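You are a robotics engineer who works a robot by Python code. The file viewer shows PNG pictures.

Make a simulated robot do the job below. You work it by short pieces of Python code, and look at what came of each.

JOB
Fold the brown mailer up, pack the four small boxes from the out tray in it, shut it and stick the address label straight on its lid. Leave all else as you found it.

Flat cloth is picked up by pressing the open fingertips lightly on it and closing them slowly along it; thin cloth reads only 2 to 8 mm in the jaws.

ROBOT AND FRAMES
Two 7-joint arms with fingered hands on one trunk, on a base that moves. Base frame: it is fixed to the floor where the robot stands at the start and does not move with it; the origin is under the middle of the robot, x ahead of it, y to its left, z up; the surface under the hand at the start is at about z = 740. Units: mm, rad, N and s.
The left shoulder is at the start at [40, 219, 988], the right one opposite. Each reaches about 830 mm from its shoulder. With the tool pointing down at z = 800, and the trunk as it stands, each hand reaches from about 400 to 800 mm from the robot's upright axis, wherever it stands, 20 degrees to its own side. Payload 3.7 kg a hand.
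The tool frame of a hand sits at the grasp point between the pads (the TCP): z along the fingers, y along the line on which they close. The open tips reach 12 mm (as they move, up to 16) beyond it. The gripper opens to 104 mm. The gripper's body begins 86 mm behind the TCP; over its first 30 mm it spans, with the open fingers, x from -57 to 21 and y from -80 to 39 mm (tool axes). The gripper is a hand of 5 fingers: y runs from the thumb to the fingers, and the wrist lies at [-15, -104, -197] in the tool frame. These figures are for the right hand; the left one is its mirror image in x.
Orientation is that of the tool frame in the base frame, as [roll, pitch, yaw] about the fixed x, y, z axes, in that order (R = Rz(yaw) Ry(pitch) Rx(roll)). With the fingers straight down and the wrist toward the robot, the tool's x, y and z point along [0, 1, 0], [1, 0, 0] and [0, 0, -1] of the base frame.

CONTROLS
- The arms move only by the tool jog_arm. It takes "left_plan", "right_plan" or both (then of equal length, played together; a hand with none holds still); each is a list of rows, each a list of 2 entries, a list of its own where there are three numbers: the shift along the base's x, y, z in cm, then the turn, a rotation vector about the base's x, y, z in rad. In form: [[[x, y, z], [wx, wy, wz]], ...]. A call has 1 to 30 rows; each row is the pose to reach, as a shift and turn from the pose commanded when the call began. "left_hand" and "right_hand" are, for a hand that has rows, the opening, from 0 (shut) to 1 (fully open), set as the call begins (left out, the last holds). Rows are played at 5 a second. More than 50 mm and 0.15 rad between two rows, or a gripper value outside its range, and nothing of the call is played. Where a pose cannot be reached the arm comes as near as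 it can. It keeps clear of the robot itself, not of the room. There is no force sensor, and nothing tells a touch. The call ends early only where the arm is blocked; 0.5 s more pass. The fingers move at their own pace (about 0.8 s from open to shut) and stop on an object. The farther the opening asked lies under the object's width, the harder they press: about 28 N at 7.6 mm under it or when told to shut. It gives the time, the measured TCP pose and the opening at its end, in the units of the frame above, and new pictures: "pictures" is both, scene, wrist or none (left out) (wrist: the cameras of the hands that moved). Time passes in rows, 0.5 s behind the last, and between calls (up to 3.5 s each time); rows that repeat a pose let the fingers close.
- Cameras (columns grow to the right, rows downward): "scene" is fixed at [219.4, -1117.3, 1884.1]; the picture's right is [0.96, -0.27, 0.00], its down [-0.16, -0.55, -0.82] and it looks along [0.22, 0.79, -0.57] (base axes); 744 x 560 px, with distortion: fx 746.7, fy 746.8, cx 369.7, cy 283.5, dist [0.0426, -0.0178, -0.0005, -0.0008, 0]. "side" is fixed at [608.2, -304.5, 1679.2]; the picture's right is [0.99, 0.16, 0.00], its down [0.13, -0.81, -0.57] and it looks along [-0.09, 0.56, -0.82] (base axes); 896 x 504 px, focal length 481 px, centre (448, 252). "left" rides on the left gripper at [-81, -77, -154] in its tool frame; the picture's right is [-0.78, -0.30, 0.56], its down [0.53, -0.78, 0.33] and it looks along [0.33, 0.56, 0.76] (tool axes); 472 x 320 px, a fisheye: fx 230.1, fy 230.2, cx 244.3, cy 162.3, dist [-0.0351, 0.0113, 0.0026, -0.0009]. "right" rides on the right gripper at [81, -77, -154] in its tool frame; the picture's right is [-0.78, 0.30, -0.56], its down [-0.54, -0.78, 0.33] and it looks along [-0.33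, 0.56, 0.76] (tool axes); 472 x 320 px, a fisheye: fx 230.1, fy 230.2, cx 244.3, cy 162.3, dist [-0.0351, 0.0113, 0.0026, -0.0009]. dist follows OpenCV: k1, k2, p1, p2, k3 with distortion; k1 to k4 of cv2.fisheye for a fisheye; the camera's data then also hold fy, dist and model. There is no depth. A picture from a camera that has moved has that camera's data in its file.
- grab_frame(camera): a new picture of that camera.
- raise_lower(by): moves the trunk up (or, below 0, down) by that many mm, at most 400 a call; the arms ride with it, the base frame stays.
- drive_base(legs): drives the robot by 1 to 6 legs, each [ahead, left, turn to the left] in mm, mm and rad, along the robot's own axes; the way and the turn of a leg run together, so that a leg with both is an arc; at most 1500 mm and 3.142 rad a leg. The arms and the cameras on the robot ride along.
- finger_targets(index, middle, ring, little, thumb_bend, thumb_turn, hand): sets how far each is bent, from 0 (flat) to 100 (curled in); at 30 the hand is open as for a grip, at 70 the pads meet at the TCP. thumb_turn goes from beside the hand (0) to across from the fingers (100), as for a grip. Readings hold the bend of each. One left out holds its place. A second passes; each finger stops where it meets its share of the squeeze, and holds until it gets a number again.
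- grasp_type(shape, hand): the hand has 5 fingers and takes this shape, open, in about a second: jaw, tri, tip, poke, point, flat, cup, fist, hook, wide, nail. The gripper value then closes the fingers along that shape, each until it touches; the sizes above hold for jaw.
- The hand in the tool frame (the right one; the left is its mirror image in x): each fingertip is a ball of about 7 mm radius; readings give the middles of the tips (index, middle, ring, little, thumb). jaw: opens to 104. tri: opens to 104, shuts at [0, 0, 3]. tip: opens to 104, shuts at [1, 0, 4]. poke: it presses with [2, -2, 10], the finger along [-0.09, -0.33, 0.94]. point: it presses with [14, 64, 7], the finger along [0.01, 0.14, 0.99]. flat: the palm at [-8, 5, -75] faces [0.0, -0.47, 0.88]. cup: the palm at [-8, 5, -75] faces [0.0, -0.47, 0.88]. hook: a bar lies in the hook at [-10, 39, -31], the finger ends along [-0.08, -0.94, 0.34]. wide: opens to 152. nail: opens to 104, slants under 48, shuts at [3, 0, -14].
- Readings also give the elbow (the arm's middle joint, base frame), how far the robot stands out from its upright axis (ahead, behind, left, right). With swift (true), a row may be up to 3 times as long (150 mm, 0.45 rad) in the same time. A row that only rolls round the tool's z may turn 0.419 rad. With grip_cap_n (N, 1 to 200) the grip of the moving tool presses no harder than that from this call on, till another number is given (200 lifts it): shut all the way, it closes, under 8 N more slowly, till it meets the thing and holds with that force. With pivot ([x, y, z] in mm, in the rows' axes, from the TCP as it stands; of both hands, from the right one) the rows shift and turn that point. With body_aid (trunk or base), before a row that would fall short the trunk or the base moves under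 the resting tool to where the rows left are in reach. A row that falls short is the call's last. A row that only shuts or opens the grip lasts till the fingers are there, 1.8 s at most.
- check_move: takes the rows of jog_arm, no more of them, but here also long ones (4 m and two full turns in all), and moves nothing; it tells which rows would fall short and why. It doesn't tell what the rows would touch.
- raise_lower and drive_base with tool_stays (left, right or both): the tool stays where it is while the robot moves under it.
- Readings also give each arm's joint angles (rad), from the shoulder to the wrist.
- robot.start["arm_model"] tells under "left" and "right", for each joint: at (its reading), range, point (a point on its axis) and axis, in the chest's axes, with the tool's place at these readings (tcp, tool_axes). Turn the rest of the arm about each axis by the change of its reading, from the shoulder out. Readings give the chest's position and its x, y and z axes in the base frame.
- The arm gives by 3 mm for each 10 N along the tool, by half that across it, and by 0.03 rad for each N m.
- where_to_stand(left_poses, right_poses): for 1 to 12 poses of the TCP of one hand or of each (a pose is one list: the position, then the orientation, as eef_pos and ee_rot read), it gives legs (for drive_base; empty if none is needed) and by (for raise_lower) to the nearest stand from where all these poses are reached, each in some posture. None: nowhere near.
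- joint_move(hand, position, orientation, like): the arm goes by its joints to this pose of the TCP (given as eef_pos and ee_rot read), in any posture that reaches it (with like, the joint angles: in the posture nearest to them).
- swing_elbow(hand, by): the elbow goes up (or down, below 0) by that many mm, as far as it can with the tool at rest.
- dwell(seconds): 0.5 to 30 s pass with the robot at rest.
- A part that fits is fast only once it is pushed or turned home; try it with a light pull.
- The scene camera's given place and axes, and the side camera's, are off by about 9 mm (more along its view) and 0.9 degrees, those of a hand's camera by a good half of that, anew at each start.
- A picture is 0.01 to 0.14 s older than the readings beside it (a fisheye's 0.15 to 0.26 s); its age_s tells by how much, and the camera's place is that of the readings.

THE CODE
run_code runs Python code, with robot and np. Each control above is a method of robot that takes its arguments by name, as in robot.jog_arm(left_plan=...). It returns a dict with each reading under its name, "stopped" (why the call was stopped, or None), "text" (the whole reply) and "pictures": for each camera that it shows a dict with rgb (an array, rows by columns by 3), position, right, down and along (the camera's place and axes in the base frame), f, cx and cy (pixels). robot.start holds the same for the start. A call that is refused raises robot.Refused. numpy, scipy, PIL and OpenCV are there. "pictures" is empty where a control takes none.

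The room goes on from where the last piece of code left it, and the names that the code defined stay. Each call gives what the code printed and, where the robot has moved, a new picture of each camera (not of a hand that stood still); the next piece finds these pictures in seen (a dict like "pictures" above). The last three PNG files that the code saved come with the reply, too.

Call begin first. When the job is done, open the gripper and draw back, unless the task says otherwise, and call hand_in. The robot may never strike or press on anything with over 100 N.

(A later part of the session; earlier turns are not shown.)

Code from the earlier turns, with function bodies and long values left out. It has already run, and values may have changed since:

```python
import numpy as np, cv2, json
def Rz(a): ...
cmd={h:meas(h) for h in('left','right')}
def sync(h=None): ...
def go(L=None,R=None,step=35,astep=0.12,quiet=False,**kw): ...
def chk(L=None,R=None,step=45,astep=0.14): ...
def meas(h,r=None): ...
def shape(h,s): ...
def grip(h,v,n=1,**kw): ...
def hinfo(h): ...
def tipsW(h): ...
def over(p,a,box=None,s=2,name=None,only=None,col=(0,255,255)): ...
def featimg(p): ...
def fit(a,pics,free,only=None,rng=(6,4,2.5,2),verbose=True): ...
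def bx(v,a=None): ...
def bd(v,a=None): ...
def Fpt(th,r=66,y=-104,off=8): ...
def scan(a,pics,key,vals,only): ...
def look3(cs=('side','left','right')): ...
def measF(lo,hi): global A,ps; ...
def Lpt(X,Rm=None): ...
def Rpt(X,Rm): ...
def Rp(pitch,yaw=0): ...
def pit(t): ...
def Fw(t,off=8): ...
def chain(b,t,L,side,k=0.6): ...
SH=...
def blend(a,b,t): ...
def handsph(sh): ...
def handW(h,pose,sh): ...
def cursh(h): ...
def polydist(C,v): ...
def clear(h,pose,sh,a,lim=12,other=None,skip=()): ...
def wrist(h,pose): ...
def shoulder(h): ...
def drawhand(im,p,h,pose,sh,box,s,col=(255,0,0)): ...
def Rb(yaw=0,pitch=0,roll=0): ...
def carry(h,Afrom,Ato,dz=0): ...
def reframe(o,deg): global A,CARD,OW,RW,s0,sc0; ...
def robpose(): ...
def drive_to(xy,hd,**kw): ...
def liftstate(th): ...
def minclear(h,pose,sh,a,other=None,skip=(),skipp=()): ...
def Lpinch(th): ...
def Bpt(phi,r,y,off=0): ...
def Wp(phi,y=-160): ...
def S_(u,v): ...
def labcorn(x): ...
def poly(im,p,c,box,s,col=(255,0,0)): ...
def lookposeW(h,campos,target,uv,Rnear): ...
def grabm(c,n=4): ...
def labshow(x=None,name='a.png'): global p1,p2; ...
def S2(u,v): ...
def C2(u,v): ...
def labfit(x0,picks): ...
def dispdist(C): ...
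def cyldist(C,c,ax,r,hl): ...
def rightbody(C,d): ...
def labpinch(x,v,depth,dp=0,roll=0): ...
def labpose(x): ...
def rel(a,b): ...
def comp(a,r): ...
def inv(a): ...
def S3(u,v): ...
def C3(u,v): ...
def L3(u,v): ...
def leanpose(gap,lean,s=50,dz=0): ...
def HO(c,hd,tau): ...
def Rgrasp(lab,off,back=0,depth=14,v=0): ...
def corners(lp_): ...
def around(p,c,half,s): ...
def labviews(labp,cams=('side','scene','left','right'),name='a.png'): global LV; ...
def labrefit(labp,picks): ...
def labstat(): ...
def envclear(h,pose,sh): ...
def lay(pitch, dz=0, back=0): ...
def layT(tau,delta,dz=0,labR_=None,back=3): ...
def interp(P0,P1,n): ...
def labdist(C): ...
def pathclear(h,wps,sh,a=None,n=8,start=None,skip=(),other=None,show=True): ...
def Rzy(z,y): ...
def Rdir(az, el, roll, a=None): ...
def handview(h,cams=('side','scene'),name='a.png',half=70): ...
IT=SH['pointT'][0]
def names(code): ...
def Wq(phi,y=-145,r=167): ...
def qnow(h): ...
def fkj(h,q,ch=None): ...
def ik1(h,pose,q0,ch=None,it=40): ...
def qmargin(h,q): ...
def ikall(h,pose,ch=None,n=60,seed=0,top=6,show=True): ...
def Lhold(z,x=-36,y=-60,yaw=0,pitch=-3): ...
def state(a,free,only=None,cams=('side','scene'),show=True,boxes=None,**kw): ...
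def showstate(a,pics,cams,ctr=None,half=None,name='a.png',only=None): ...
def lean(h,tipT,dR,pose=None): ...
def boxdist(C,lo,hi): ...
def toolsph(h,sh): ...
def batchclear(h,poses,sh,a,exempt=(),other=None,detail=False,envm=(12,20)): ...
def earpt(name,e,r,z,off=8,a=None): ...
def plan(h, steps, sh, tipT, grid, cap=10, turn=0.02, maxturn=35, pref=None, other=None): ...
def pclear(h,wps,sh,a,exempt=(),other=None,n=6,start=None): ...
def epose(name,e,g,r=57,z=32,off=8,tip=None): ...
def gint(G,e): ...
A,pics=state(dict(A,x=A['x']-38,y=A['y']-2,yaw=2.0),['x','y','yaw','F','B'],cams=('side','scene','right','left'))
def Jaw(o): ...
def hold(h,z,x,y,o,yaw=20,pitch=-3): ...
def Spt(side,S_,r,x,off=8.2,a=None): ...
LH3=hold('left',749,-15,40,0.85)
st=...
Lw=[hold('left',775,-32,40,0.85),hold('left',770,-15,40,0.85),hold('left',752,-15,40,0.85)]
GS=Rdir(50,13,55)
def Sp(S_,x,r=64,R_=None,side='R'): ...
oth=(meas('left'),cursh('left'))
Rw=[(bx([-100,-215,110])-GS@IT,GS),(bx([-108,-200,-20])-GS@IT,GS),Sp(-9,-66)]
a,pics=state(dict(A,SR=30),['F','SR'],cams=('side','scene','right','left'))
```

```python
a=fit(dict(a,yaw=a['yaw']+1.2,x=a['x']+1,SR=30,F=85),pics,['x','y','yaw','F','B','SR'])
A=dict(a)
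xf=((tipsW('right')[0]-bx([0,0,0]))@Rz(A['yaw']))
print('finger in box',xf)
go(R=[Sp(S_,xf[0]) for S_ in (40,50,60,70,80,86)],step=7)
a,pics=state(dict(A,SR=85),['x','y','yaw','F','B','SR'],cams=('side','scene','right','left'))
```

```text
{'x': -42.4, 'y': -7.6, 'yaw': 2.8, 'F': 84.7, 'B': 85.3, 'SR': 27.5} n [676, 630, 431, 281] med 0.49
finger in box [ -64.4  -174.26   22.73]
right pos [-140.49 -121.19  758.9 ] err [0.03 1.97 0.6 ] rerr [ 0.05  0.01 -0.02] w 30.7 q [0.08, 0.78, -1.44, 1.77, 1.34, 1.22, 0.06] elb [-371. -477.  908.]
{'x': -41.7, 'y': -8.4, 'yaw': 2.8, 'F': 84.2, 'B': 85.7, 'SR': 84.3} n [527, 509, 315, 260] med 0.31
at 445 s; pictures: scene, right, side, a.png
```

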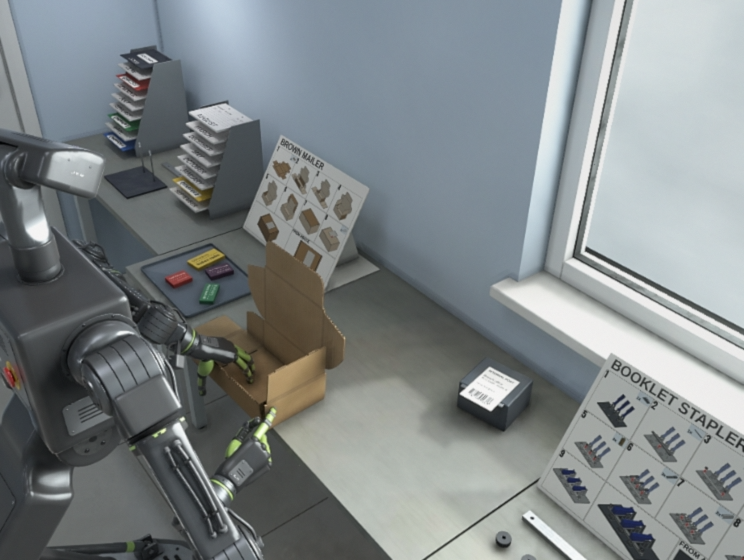

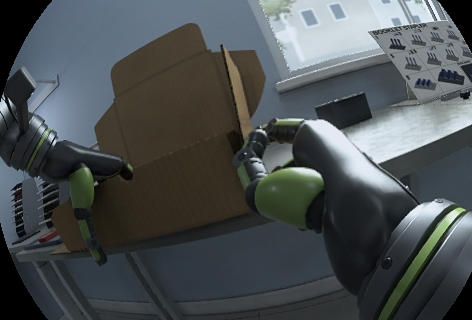

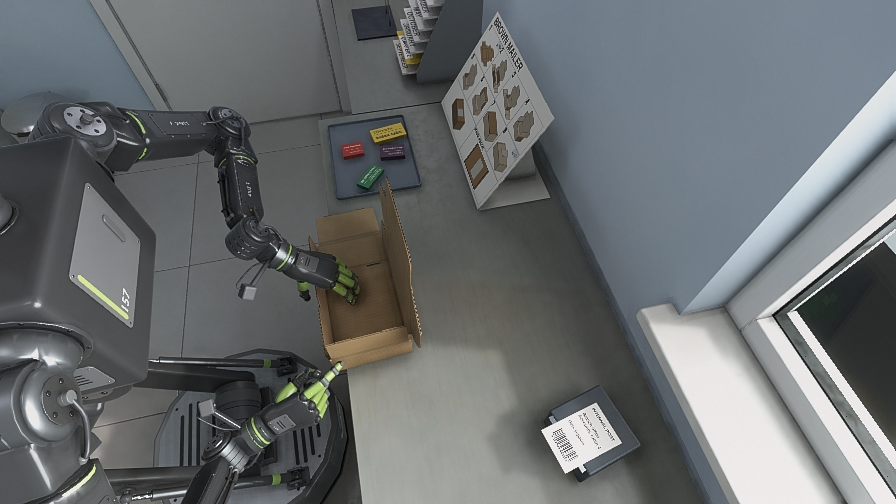

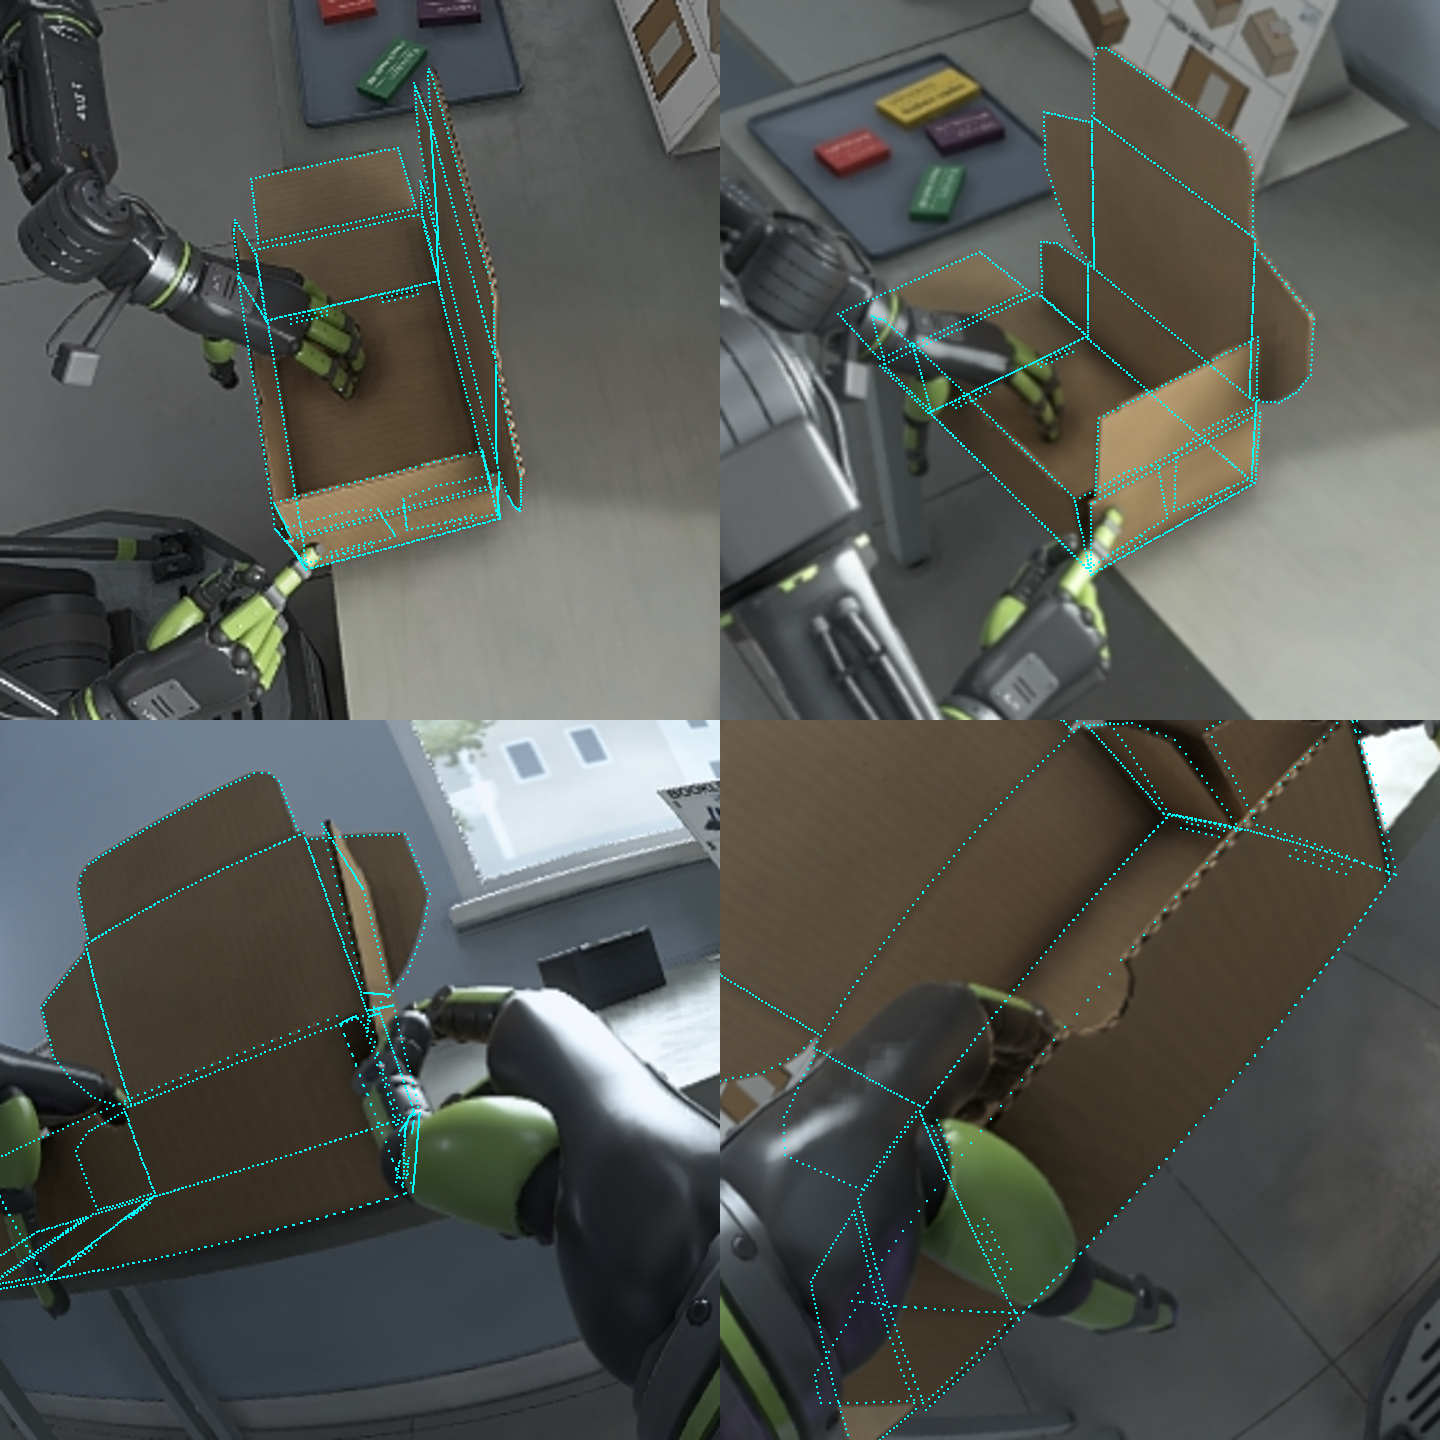

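```python
A=dict(a)
go(R=[Sp(92,-63)],step=4)
a,pics=state(dict(A,SR=90),['SR'],cams=('side','scene','right','left'),show=False)
go(R=[Sp(S_,-63) for S_ in (80,65,50,35)],step=10,quiet=True)
a,pics=state(dict(A,SR=50),['SR'],cams=('side','scene','right','left'),show=False)
A['SR']=a['SR']
GN=Rdir(40,20,40)
def tipose(t,R_,h='right'): return (bx(t)-R_@(IT*[1 if h=='right' else -1,1,1]),R_)
Rw=[tipose([-105,-175,35],GS),tipose([-110,-95,62],GN),tipose([-92,-95,62],GN)]
oth=(meas('left'),cursh('left'))
pclear('right',Rw,SH['pointS'],A,other=oth)
chk(R=Rw)
showstate(A,pics,('side','scene','right','left'))
```

```text
right pos [-138.82 -116.04  760.  ] err [-0.18  1.16  0.72] rerr [ 0.13 -0.01 -0.06] w 30.6 q [0.08, 0.77, -1.43, 1.77, 1.34, 1.21, 0.04] elb [-369. -466.  905.]
{'SR': 89.3} n [515, 526, 263, 254] med 0.25
{'SR': 51.8} n [649, 638, 458, 260] med 0.5
  wp 0 17 SR-idx3;  wp 1 18 F-idx3;  wp 2 1 F-idx3;
every row is in reach
right fingertips at the last pose, as now bent (base frame): [[308.0, 22.0, 803.0], [251.0, -37.0, 758.0], [256.0, -49.0, 749.0], [261.0, -59.0, 743.0], [269.0, -2.0, 802.0]]
at 448 s; pictures: scene, right, side, a.png
```

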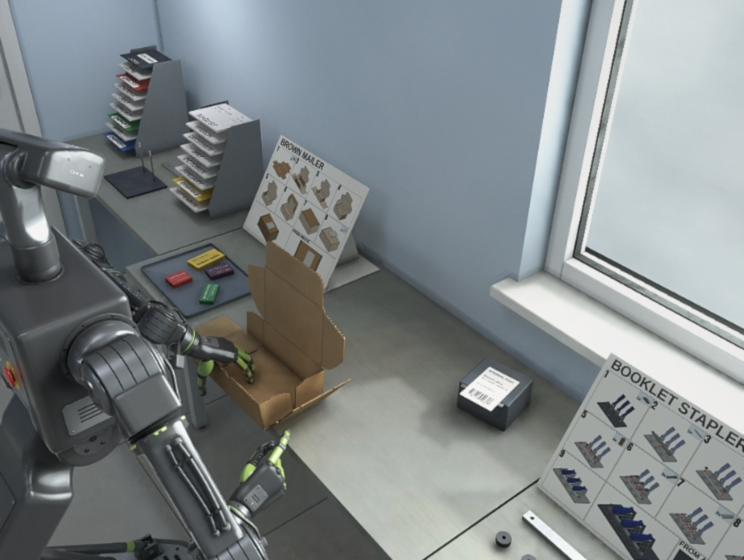

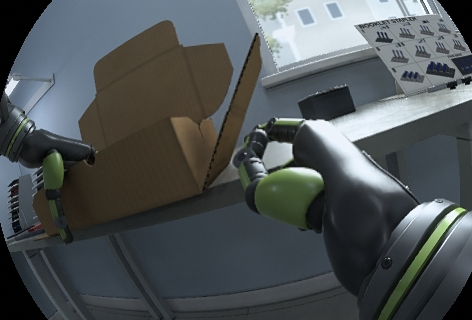

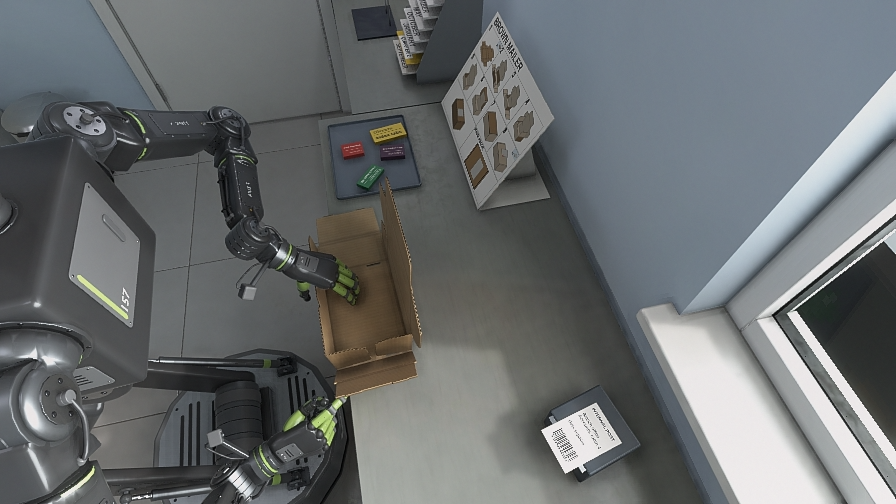

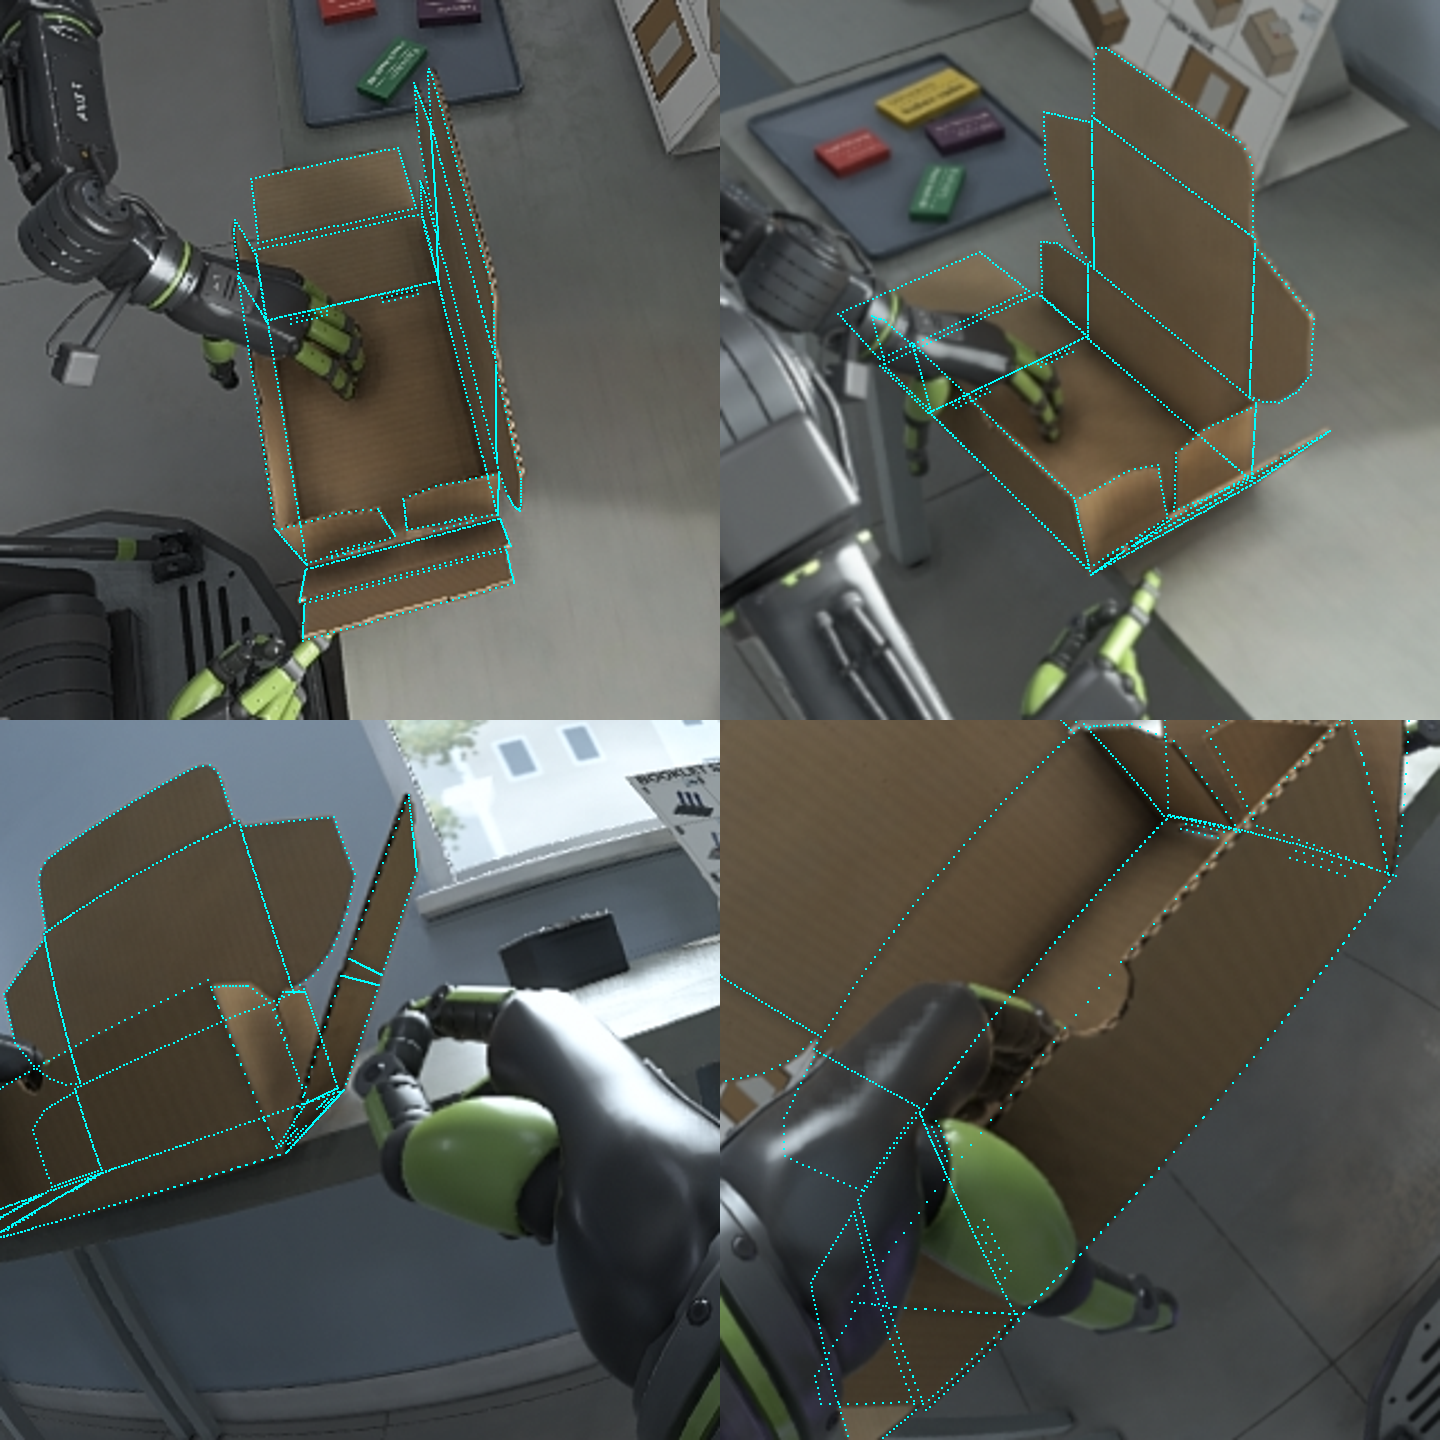

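```python
go(R=Rw,step=20,quiet=True)
go(R=[tipose([-82.5,-95,62],GN)],step=3)
a,pics=state(dict(A,F=91),['x','y','yaw','F'],cams=('side','scene','right','left'),show=False)
go(R=[tipose([-105,-100,62],GN)],step=5,quiet=True)
a,pics=state(dict(a,F=88),['x','y','yaw','F','B','FER','BER','SR'],cams=('side','scene','right','left'))
```

```text
right pos [-155.59  -97.25  749.6 ] err [-2.3   1.76  0.5 ] rerr [-0.17 -0.11 -0.  ] w 29.9 q [0.03, 0.69, -1.43, 1.77, 1.33, 1.25, -0.33] elb [-381. -450.  888.]
{'x': -41.0, 'y': -7.7, 'yaw': 3.1, 'F': 90.9} n [657, 650, 286, 253] med 0.47
{'x': -41.2, 'y': -7.3, 'yaw': 3.1, 'F': 91.2, 'B': 85.5, 'FER': 83.4, 'BER': 92.9, 'SR': 52.2} n [656, 642, 297, 249] med 0.46
at 453 s; pictures: scene, right, side, a.png
```

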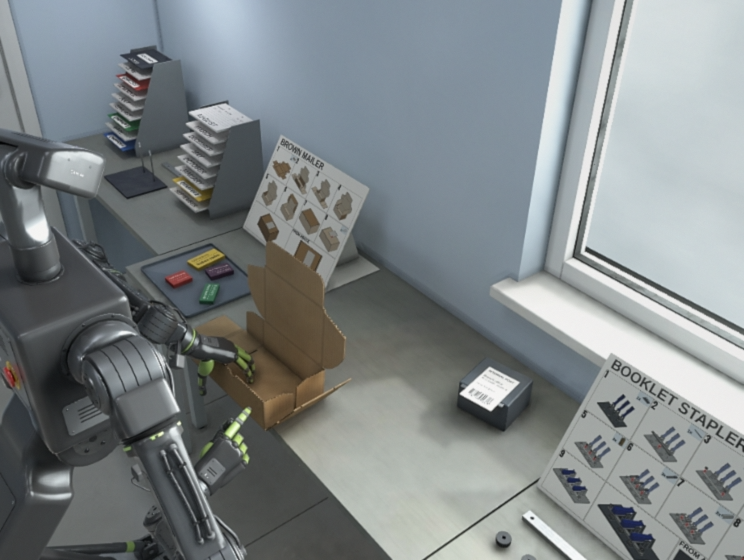

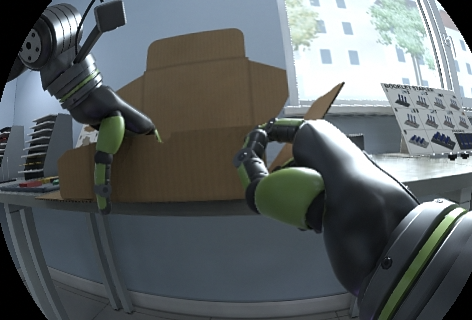

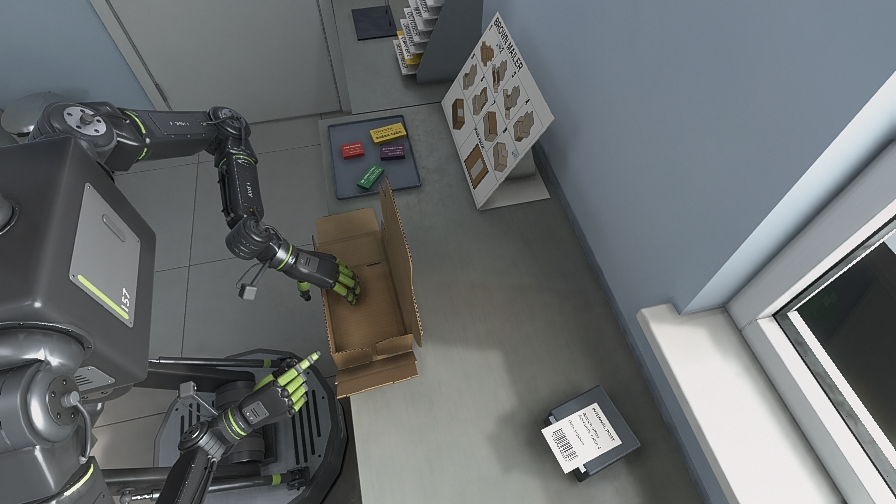

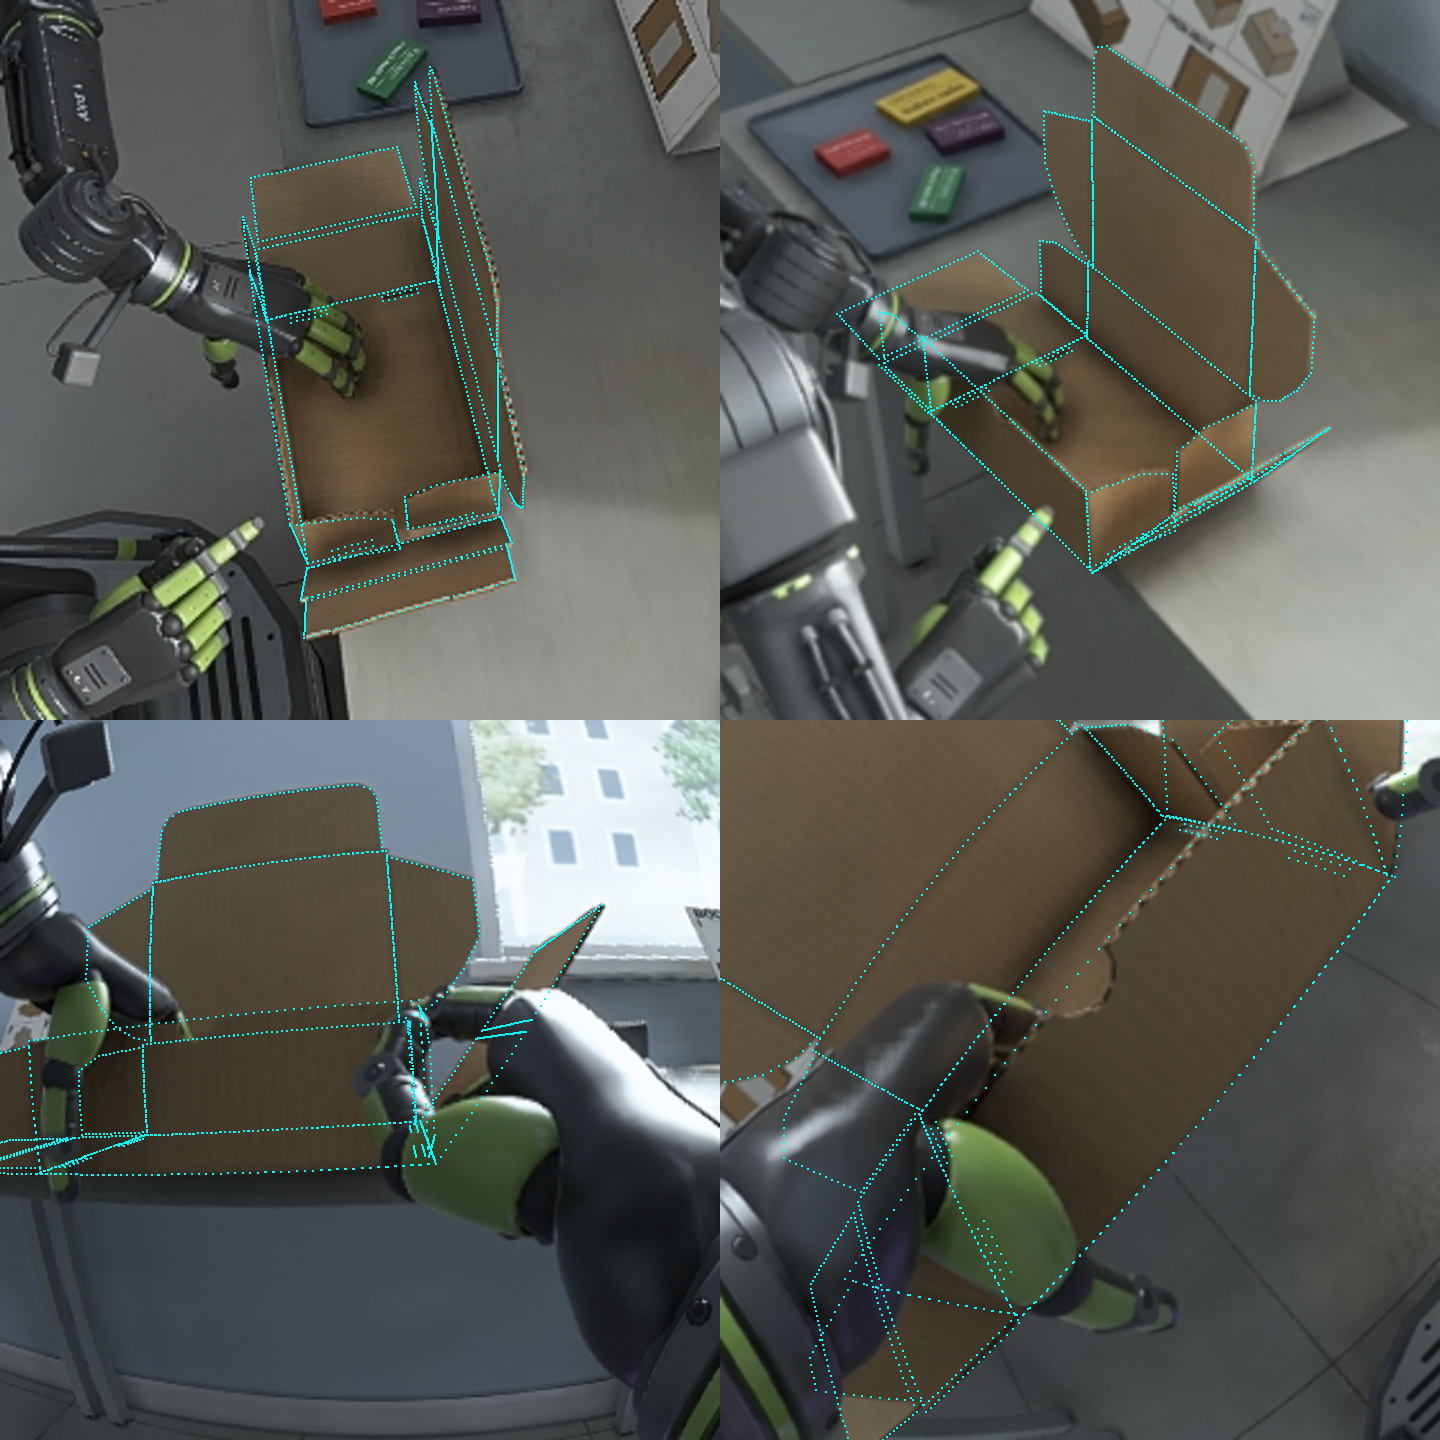

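```python
A=dict(a,FER=90)
def uz(side,u,z,x,a=None):
    sy=-1 if side=='R' else 1
    return bx([x,sy*(118.3-u),z],a)
def panelpt(S_,psi,rho,off=8.2):
    # 2D (u inward, z) centre of a fingertip on the inner panel's outer face
    def d(t): return np.array([-np.cos(np.radians(t)),np.sin(np.radians(t))])
    t=S_+psi
    return np.array([0,0.6])+78.5*d(S_)+7.5*d(S_+psi/2)+rho*d(t)+off*d(t-90)
def rollpose(side,f,tilt,o,x=3):
    h='right' if side=='R' else 'left'; sg=1 if side=='R' else -1
    R_=Rdir(90*sg,90-tilt,0)
    return (uz(side,f[0],f[1],x)-R_@(Jaw(o)[1]*[sg,1,1]),R_)
def rollstep(side,S_,psi,rho,tilt,o=None,ut=-9.5):
    f=panelpt(S_,psi,rho)
    if o is None: o=float(np.clip(((f[0]-ut)/np.cos(np.radians(tilt))-15)/104,0,1))
    return rollpose(side,f,tilt,o),o,f
RS=[(52,0,42,50,.62),(65,3,42,50,.62),(78,5,42,50,.62),(90,6,42,50,.62),(90,25,43,50,.62),(90,45,44,48,.62),(90,62,45,45,.62),(90,76,46,41,None),(90,90,47,36,None),(90,105,48,29,None),(90,120,49,22,None),(90,135,50,17,None),(90,150,50,13,None),(90,165,50,10,None),(90,180,50,10,None)]
oth=(meas('left'),cursh('left'))
for s_ in RS:
    P_,o,f=rollstep('R',*s_)
    aa=dict(A,SR=s_[0],PR=s_[1]/2,IR=s_[1]/2)
    th=(P_[0]+P_[1]@Jaw(o)[4]-bx([0,-118.3,0]))@Rz(A['yaw'])
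    print(s_,'o %.2f'%o,'f',f.round(),'thumb',th[1:].round(),clear('right',P_,Jaw(o),aa,lim=9),batchclear('right',[P_],Jaw(o),None,(),oth,True),'reach',np.linalg.norm(wrist('right',P_)-shoulder('right')).round())
```

```text
(52, 0, 42, 50, 0.62) o 0.62 f [-85.  96.] thumb [-138.   37.] ['IR-mid2 -8'] (array([30.07]), array(['table-th3'], dtype=object)) reach 525.0
(65, 3, 42, 50, 0.62) o 0.62 f [-60. 114.] thumb [-112.   55.] ['IR-mid2 -5'] (array([48.15]), array(['table-th3'], dtype=object)) reach 505.0
(78, 5, 42, 50, 0.62) o 0.62 f [-31. 125.] thumb [-83.  66.] ['IR-mid2 -0'] (array([59.13]), array(['table-th3'], dtype=object)) reach 489.0
(90, 6, 42, 50, 0.62) o 0.62 f [ -3. 129.] thumb [-56.  69.] ['IR-mid3 0'] (array([62.87]), array(['table-th3'], dtype=object)) reach 479.0
(90, 25, 43, 50, 0.62) o 0.62 f [ 12. 129.] thumb [-40.  69.] ['IR-mid3 0'] (array([62.52]), array(['table-th3'], dtype=object)) reach 475.0
(90, 45, 44, 48, 0.62) o 0.62 f [ 28. 123.] thumb [-26.  65.] ['IR-mid3 0'] (array([58.46]), array(['table-th3'], dtype=object)) reach 470.0
(90, 62, 45, 45, 0.62) o 0.62 f [ 40. 114.] thumb [-18.  59.] ['SR-th3 9', 'IR-mid3 1'] (array([52.34]), array(['table-th3'], dtype=object)) reach 465.0
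(90, 76, 46, 41, None) o 0.58 f [ 47. 104.] thumb [-11.  56.] ['FER-th3 5', 'SR-th3 2', 'IR-mid3 1'] (array([49.44]), array(['table-th3'], dtype=object)) reach 459.0
(90, 90, 47, 36, None) o 0.59 f [52. 93.] thumb [-10.  49.] ['FER-th3 5', 'SR-th3 2', 'IR-mid3 1'] (array([42.49]), array(['table-th3'], dtype=object)) reach 452.0
(90, 105, 48, 29, None) o 0.56 f [54. 79.] thumb [-10.  45.] ['FER-th3 5', 'SR-th3 2', 'IR-mid3 1'] (array([38.59]), array(['table-th3'], dtype=object)) reach 443.0
(90, 120, 49, 22, None) o 0.50 f [53. 65.] thumb [-10.  42.] ['FER-th3 5', 'SR-th3 1', 'IR-mid3 1'] (array([35.08]), array(['table-th3'], dtype=object)) reach 435.0
(90, 135, 50, 17, None) o 0.43 f [48. 52.] thumb [-10.  36.] ['FER-th3 5', 'SR-th3 1', 'IR-mid3 0'] (array([29.68]), array(['table-th3'], dtype=object)) reach 432.0
(90, 150, 50, 13, None) o 0.34 f [39. 42.] thumb [-10.  32.] ['FER-th3 4', 'SR-th3 1', 'IR-mid3 0'] (array([25.37]), array(['table-th3'], dtype=object)) reach 431.0
(90, 165, 50, 10, None) o 0.22 f [28. 34.] thumb [-10.  28.] ['FER-th3 4', 'SR-th3 1', 'IR-mid3 0'] (array([21.95]), array(['table-th3'], dtype=object)) reach 430.0
(90, 180, 50, 10, None) o 0.10 f [16. 29.] thumb [-10.  26.] ['FER-idx3 4', 'BER-mid3 1', 'SR-th3 1', 'PR-lit2 2', 'IR-lit3 -0'] (array([19.24]), array(['table-th3'], dtype=object)) reach 432.0
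at 453 s; pictures: none, as the robot has not moved
```

```python
RS=[(52,0,42,50,.62),(65,3,42,50,.62),(78,5,42,50,.62),(90,6,42,50,.62),(90,25,42,50,.62),(90,45,43,48,.62),(90,62,43,45,.6),(90,76,44,42,None),(90,90,44,36,None),(90,105,44,27,None),(90,120,44,17,None),(90,135,44,8,None),(90,150,44,2,None),(90,165,45,0,None),(90,180,46,0,None)]
Pre=rollpose('R',panelpt(52,0,42,off=34),50,.62)
Rw=[tipose([-135,-200,90],GS),tipose([-80,-290,150],Rdir(70,30,25)),(Pre[0]+bd([0,-45,25]),Pre[1])]
pclear('right',Rw,SH['pointS'],A,other=oth)
pclear('right',[Pre],Jaw(1),A,other=oth,start=Rw[-1])
chk(R=Rw+[Pre]+[rollstep('R',*s_)[0] for s_ in RS[::2]])
go(R=Rw)
shape('right','jaw'); grip('right',0.62,2)
a,pics=state(A,['x','y','yaw','F','B','FER','BER','SR'],cams=('side','scene','right','left'))
over(pics[2],a,box=(120,0,360,240),s=5,name='b.png')
```

```text
wp 0 27 torso-cam;  wp 1 34 IR-idx3;  wp 2 31 IR-idx3;
  wp 0 -1 table-th3;
every row is in reach
right fingertips at the last pose, as now bent (base frame): [[353.0, 91.0, 778.0], [404.0, 39.0, 836.0], [419.0, 42.0, 842.0], [430.0, 47.0, 846.0], [355.0, 63.0, 814.0]]
right pos [ -32.83 -304.46  819.7 ] err [0.38 0.04 0.66] rerr [-0.   -0.   -0.17] w 30.4 q [0.82, 1.04, -1.35, 1.07, -0.15, 1.52, 1.02] elb [-252. -520. 1024.]
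{'x': -42.0, 'y': -7.2, 'yaw': 3.2, 'F': 91.0, 'B': 85.3, 'FER': 83.7, 'BER': 92.0, 'SR': 50.4} n [648, 719, 332, 259] med 0.49
at 460 s; pictures: scene, right, side, a.png, b.png
```

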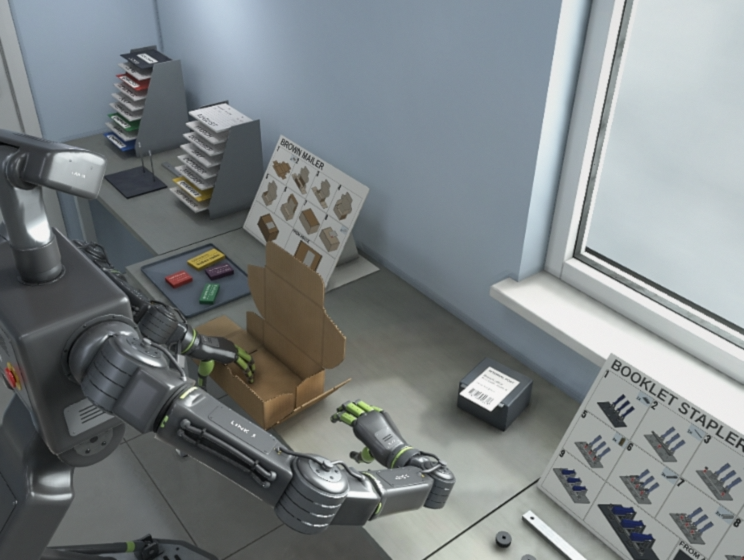

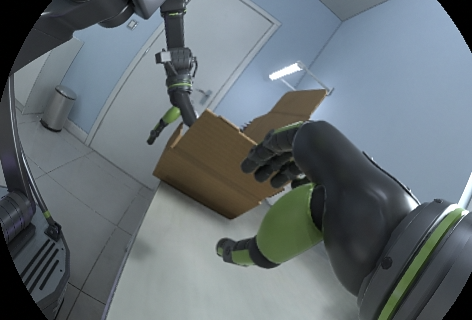

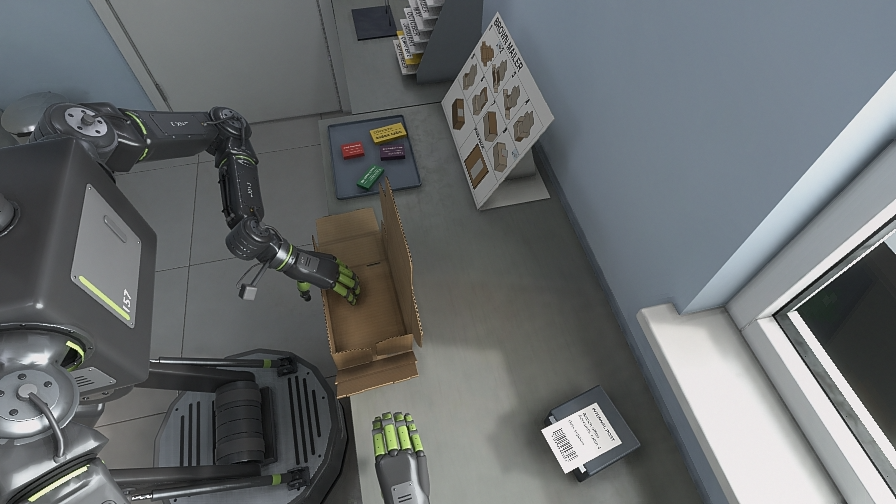

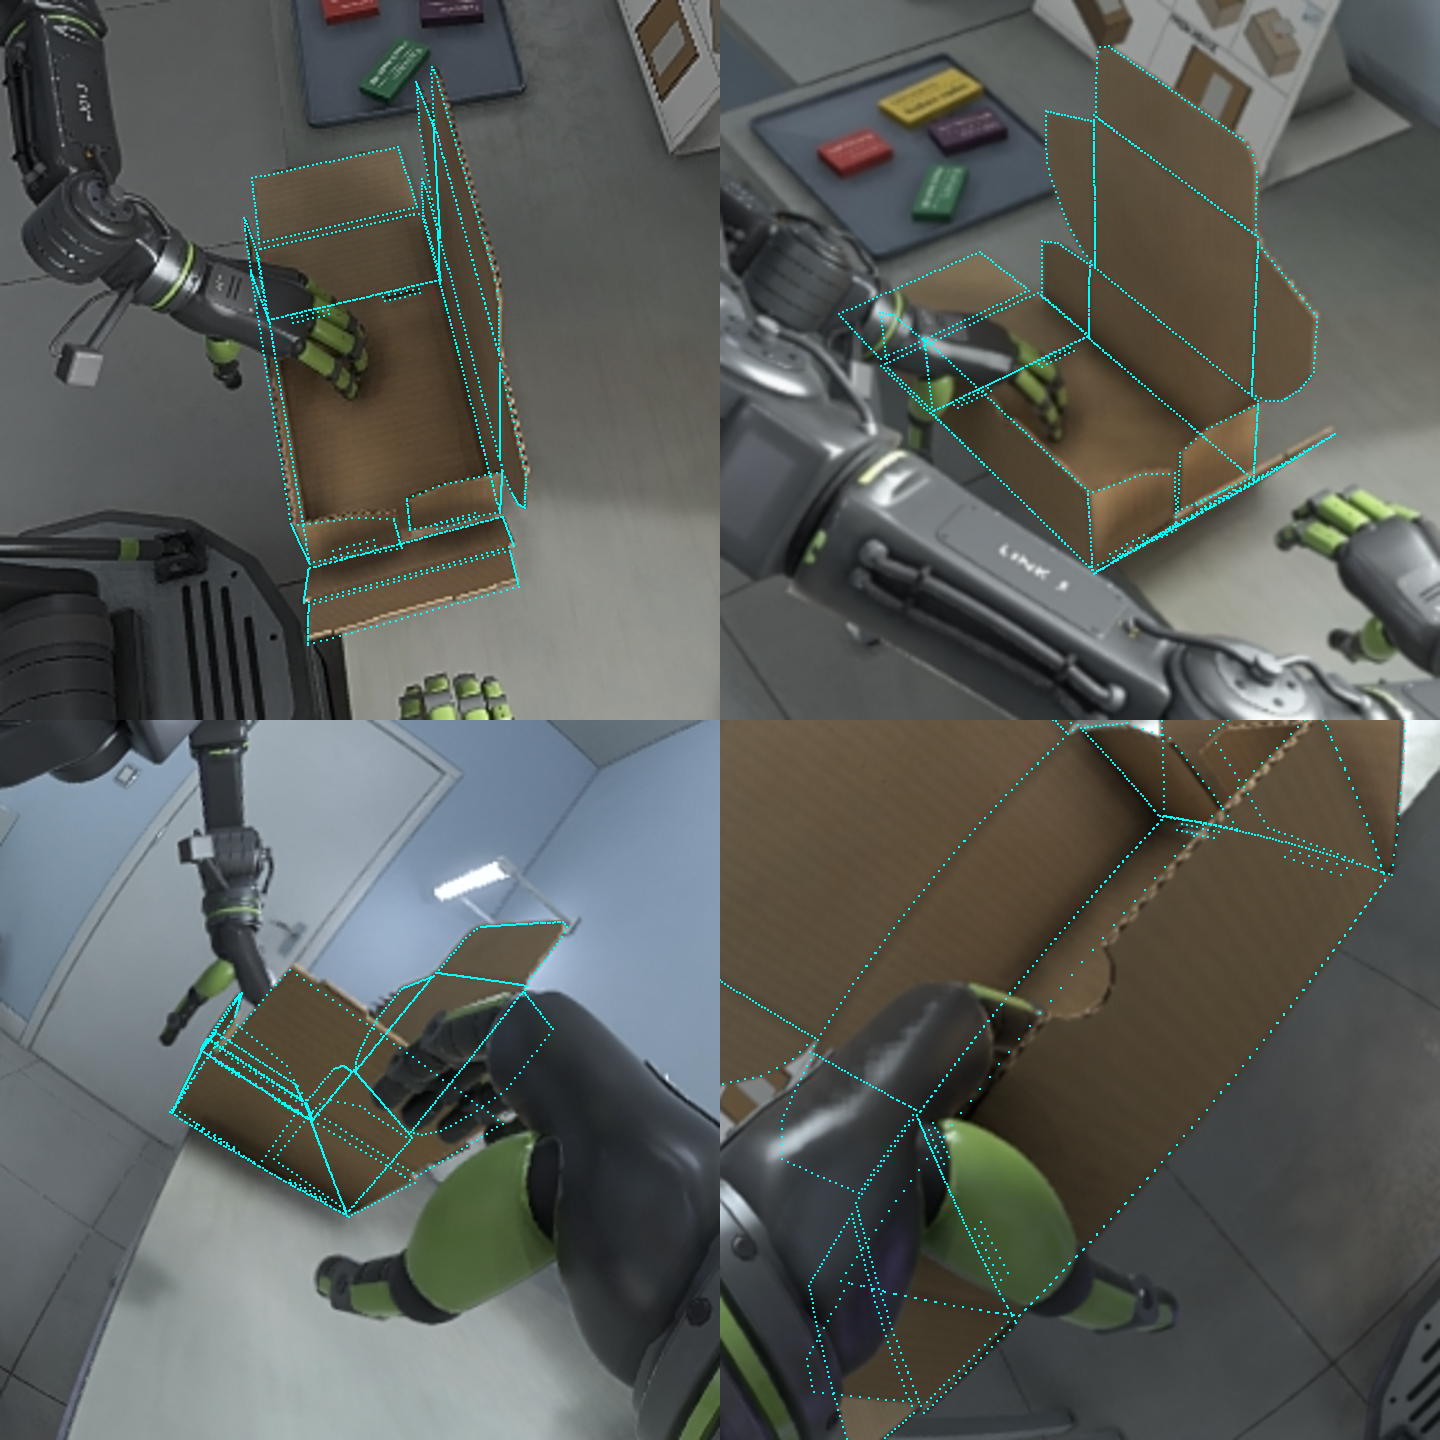

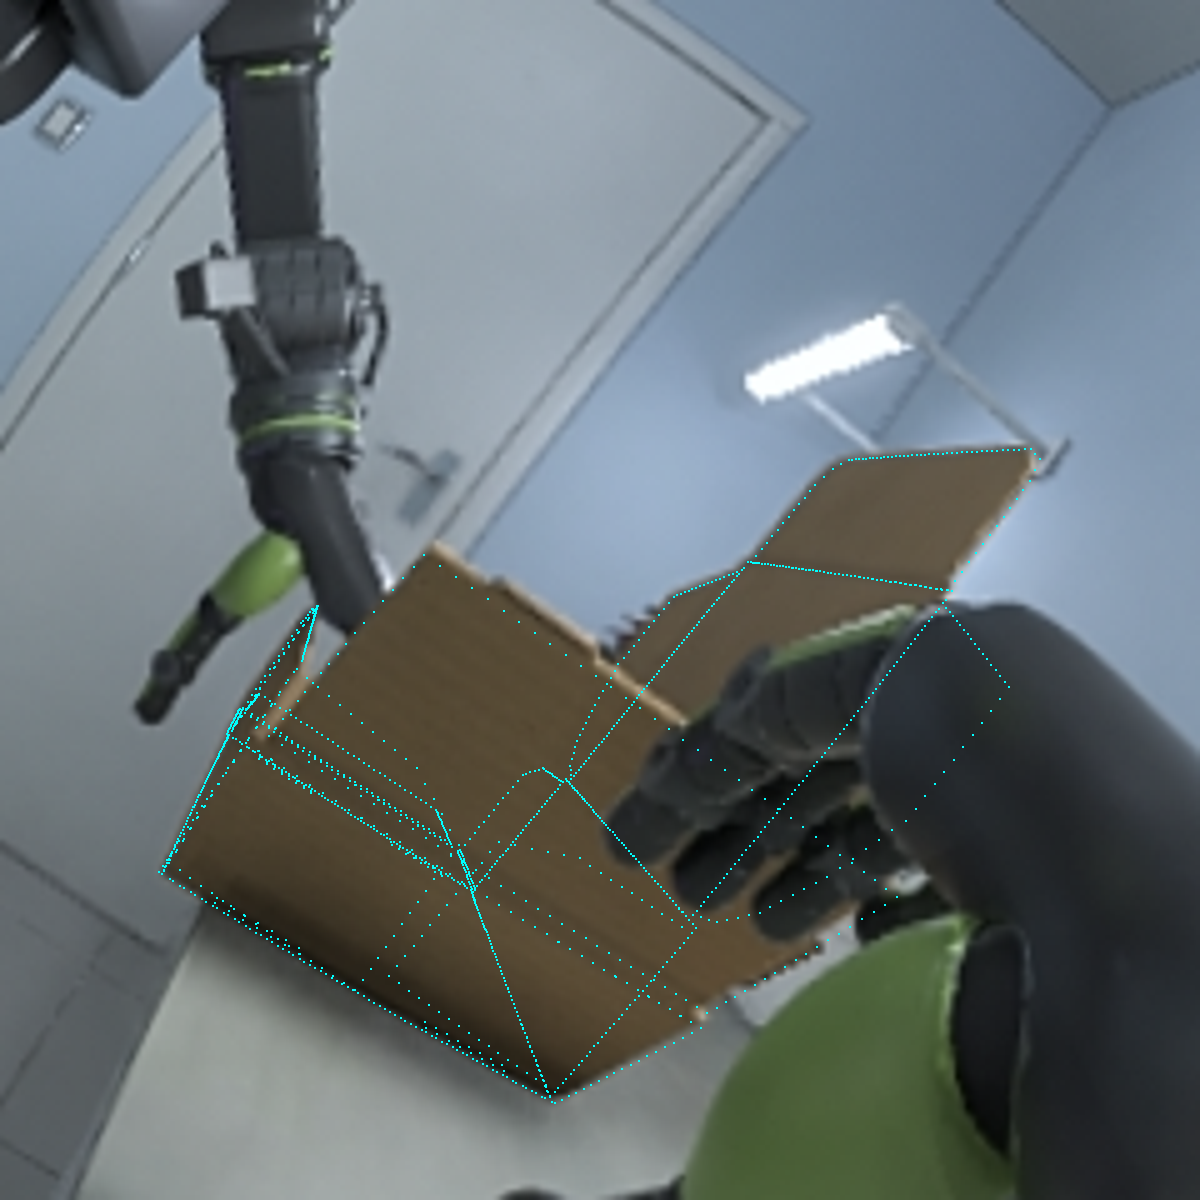

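```python
A=dict(a,FER=90,SR=52)
go(R=[Pre],step=20,quiet=True)
go(R=[rollstep('R',*s_)[0] for s_ in RS[:7]],step=9)
hinfo('right')
a,pics=state(dict(A,SR=90,PR=31,IR=31),['x','y','yaw','SR','PR'],cams=('side','scene','right','left'))
```

```text
right pos [ -45.33 -116.23  829.5 ] err [-1.42  1.36 -0.27] rerr [ 0.13 -0.16 -0.13] w 65.5 q [0.88, 0.92, -1.4, 1.56, -0.29, 0.88, 1.18] elb [-229. -497. 1014.]
right jaw w 65.5 bend [45.0, 45.0, 45.0, 45.0, 45.0, 99.0] tips [[6.6, 40.0, 4.1], [-10.9, 40.0, 2.7], [-27.3, 40.2, 0.4], [-42.2, 41.9, -11.6], [0.2, -40.1, 2.3]]
{'x': -42.6, 'y': -6.8, 'yaw': 3.1, 'SR': 90.7, 'PR': 29.8} n [441, 447, 338, 270] med 0.5
at 466 s; pictures: scene, right, side, a.png
```

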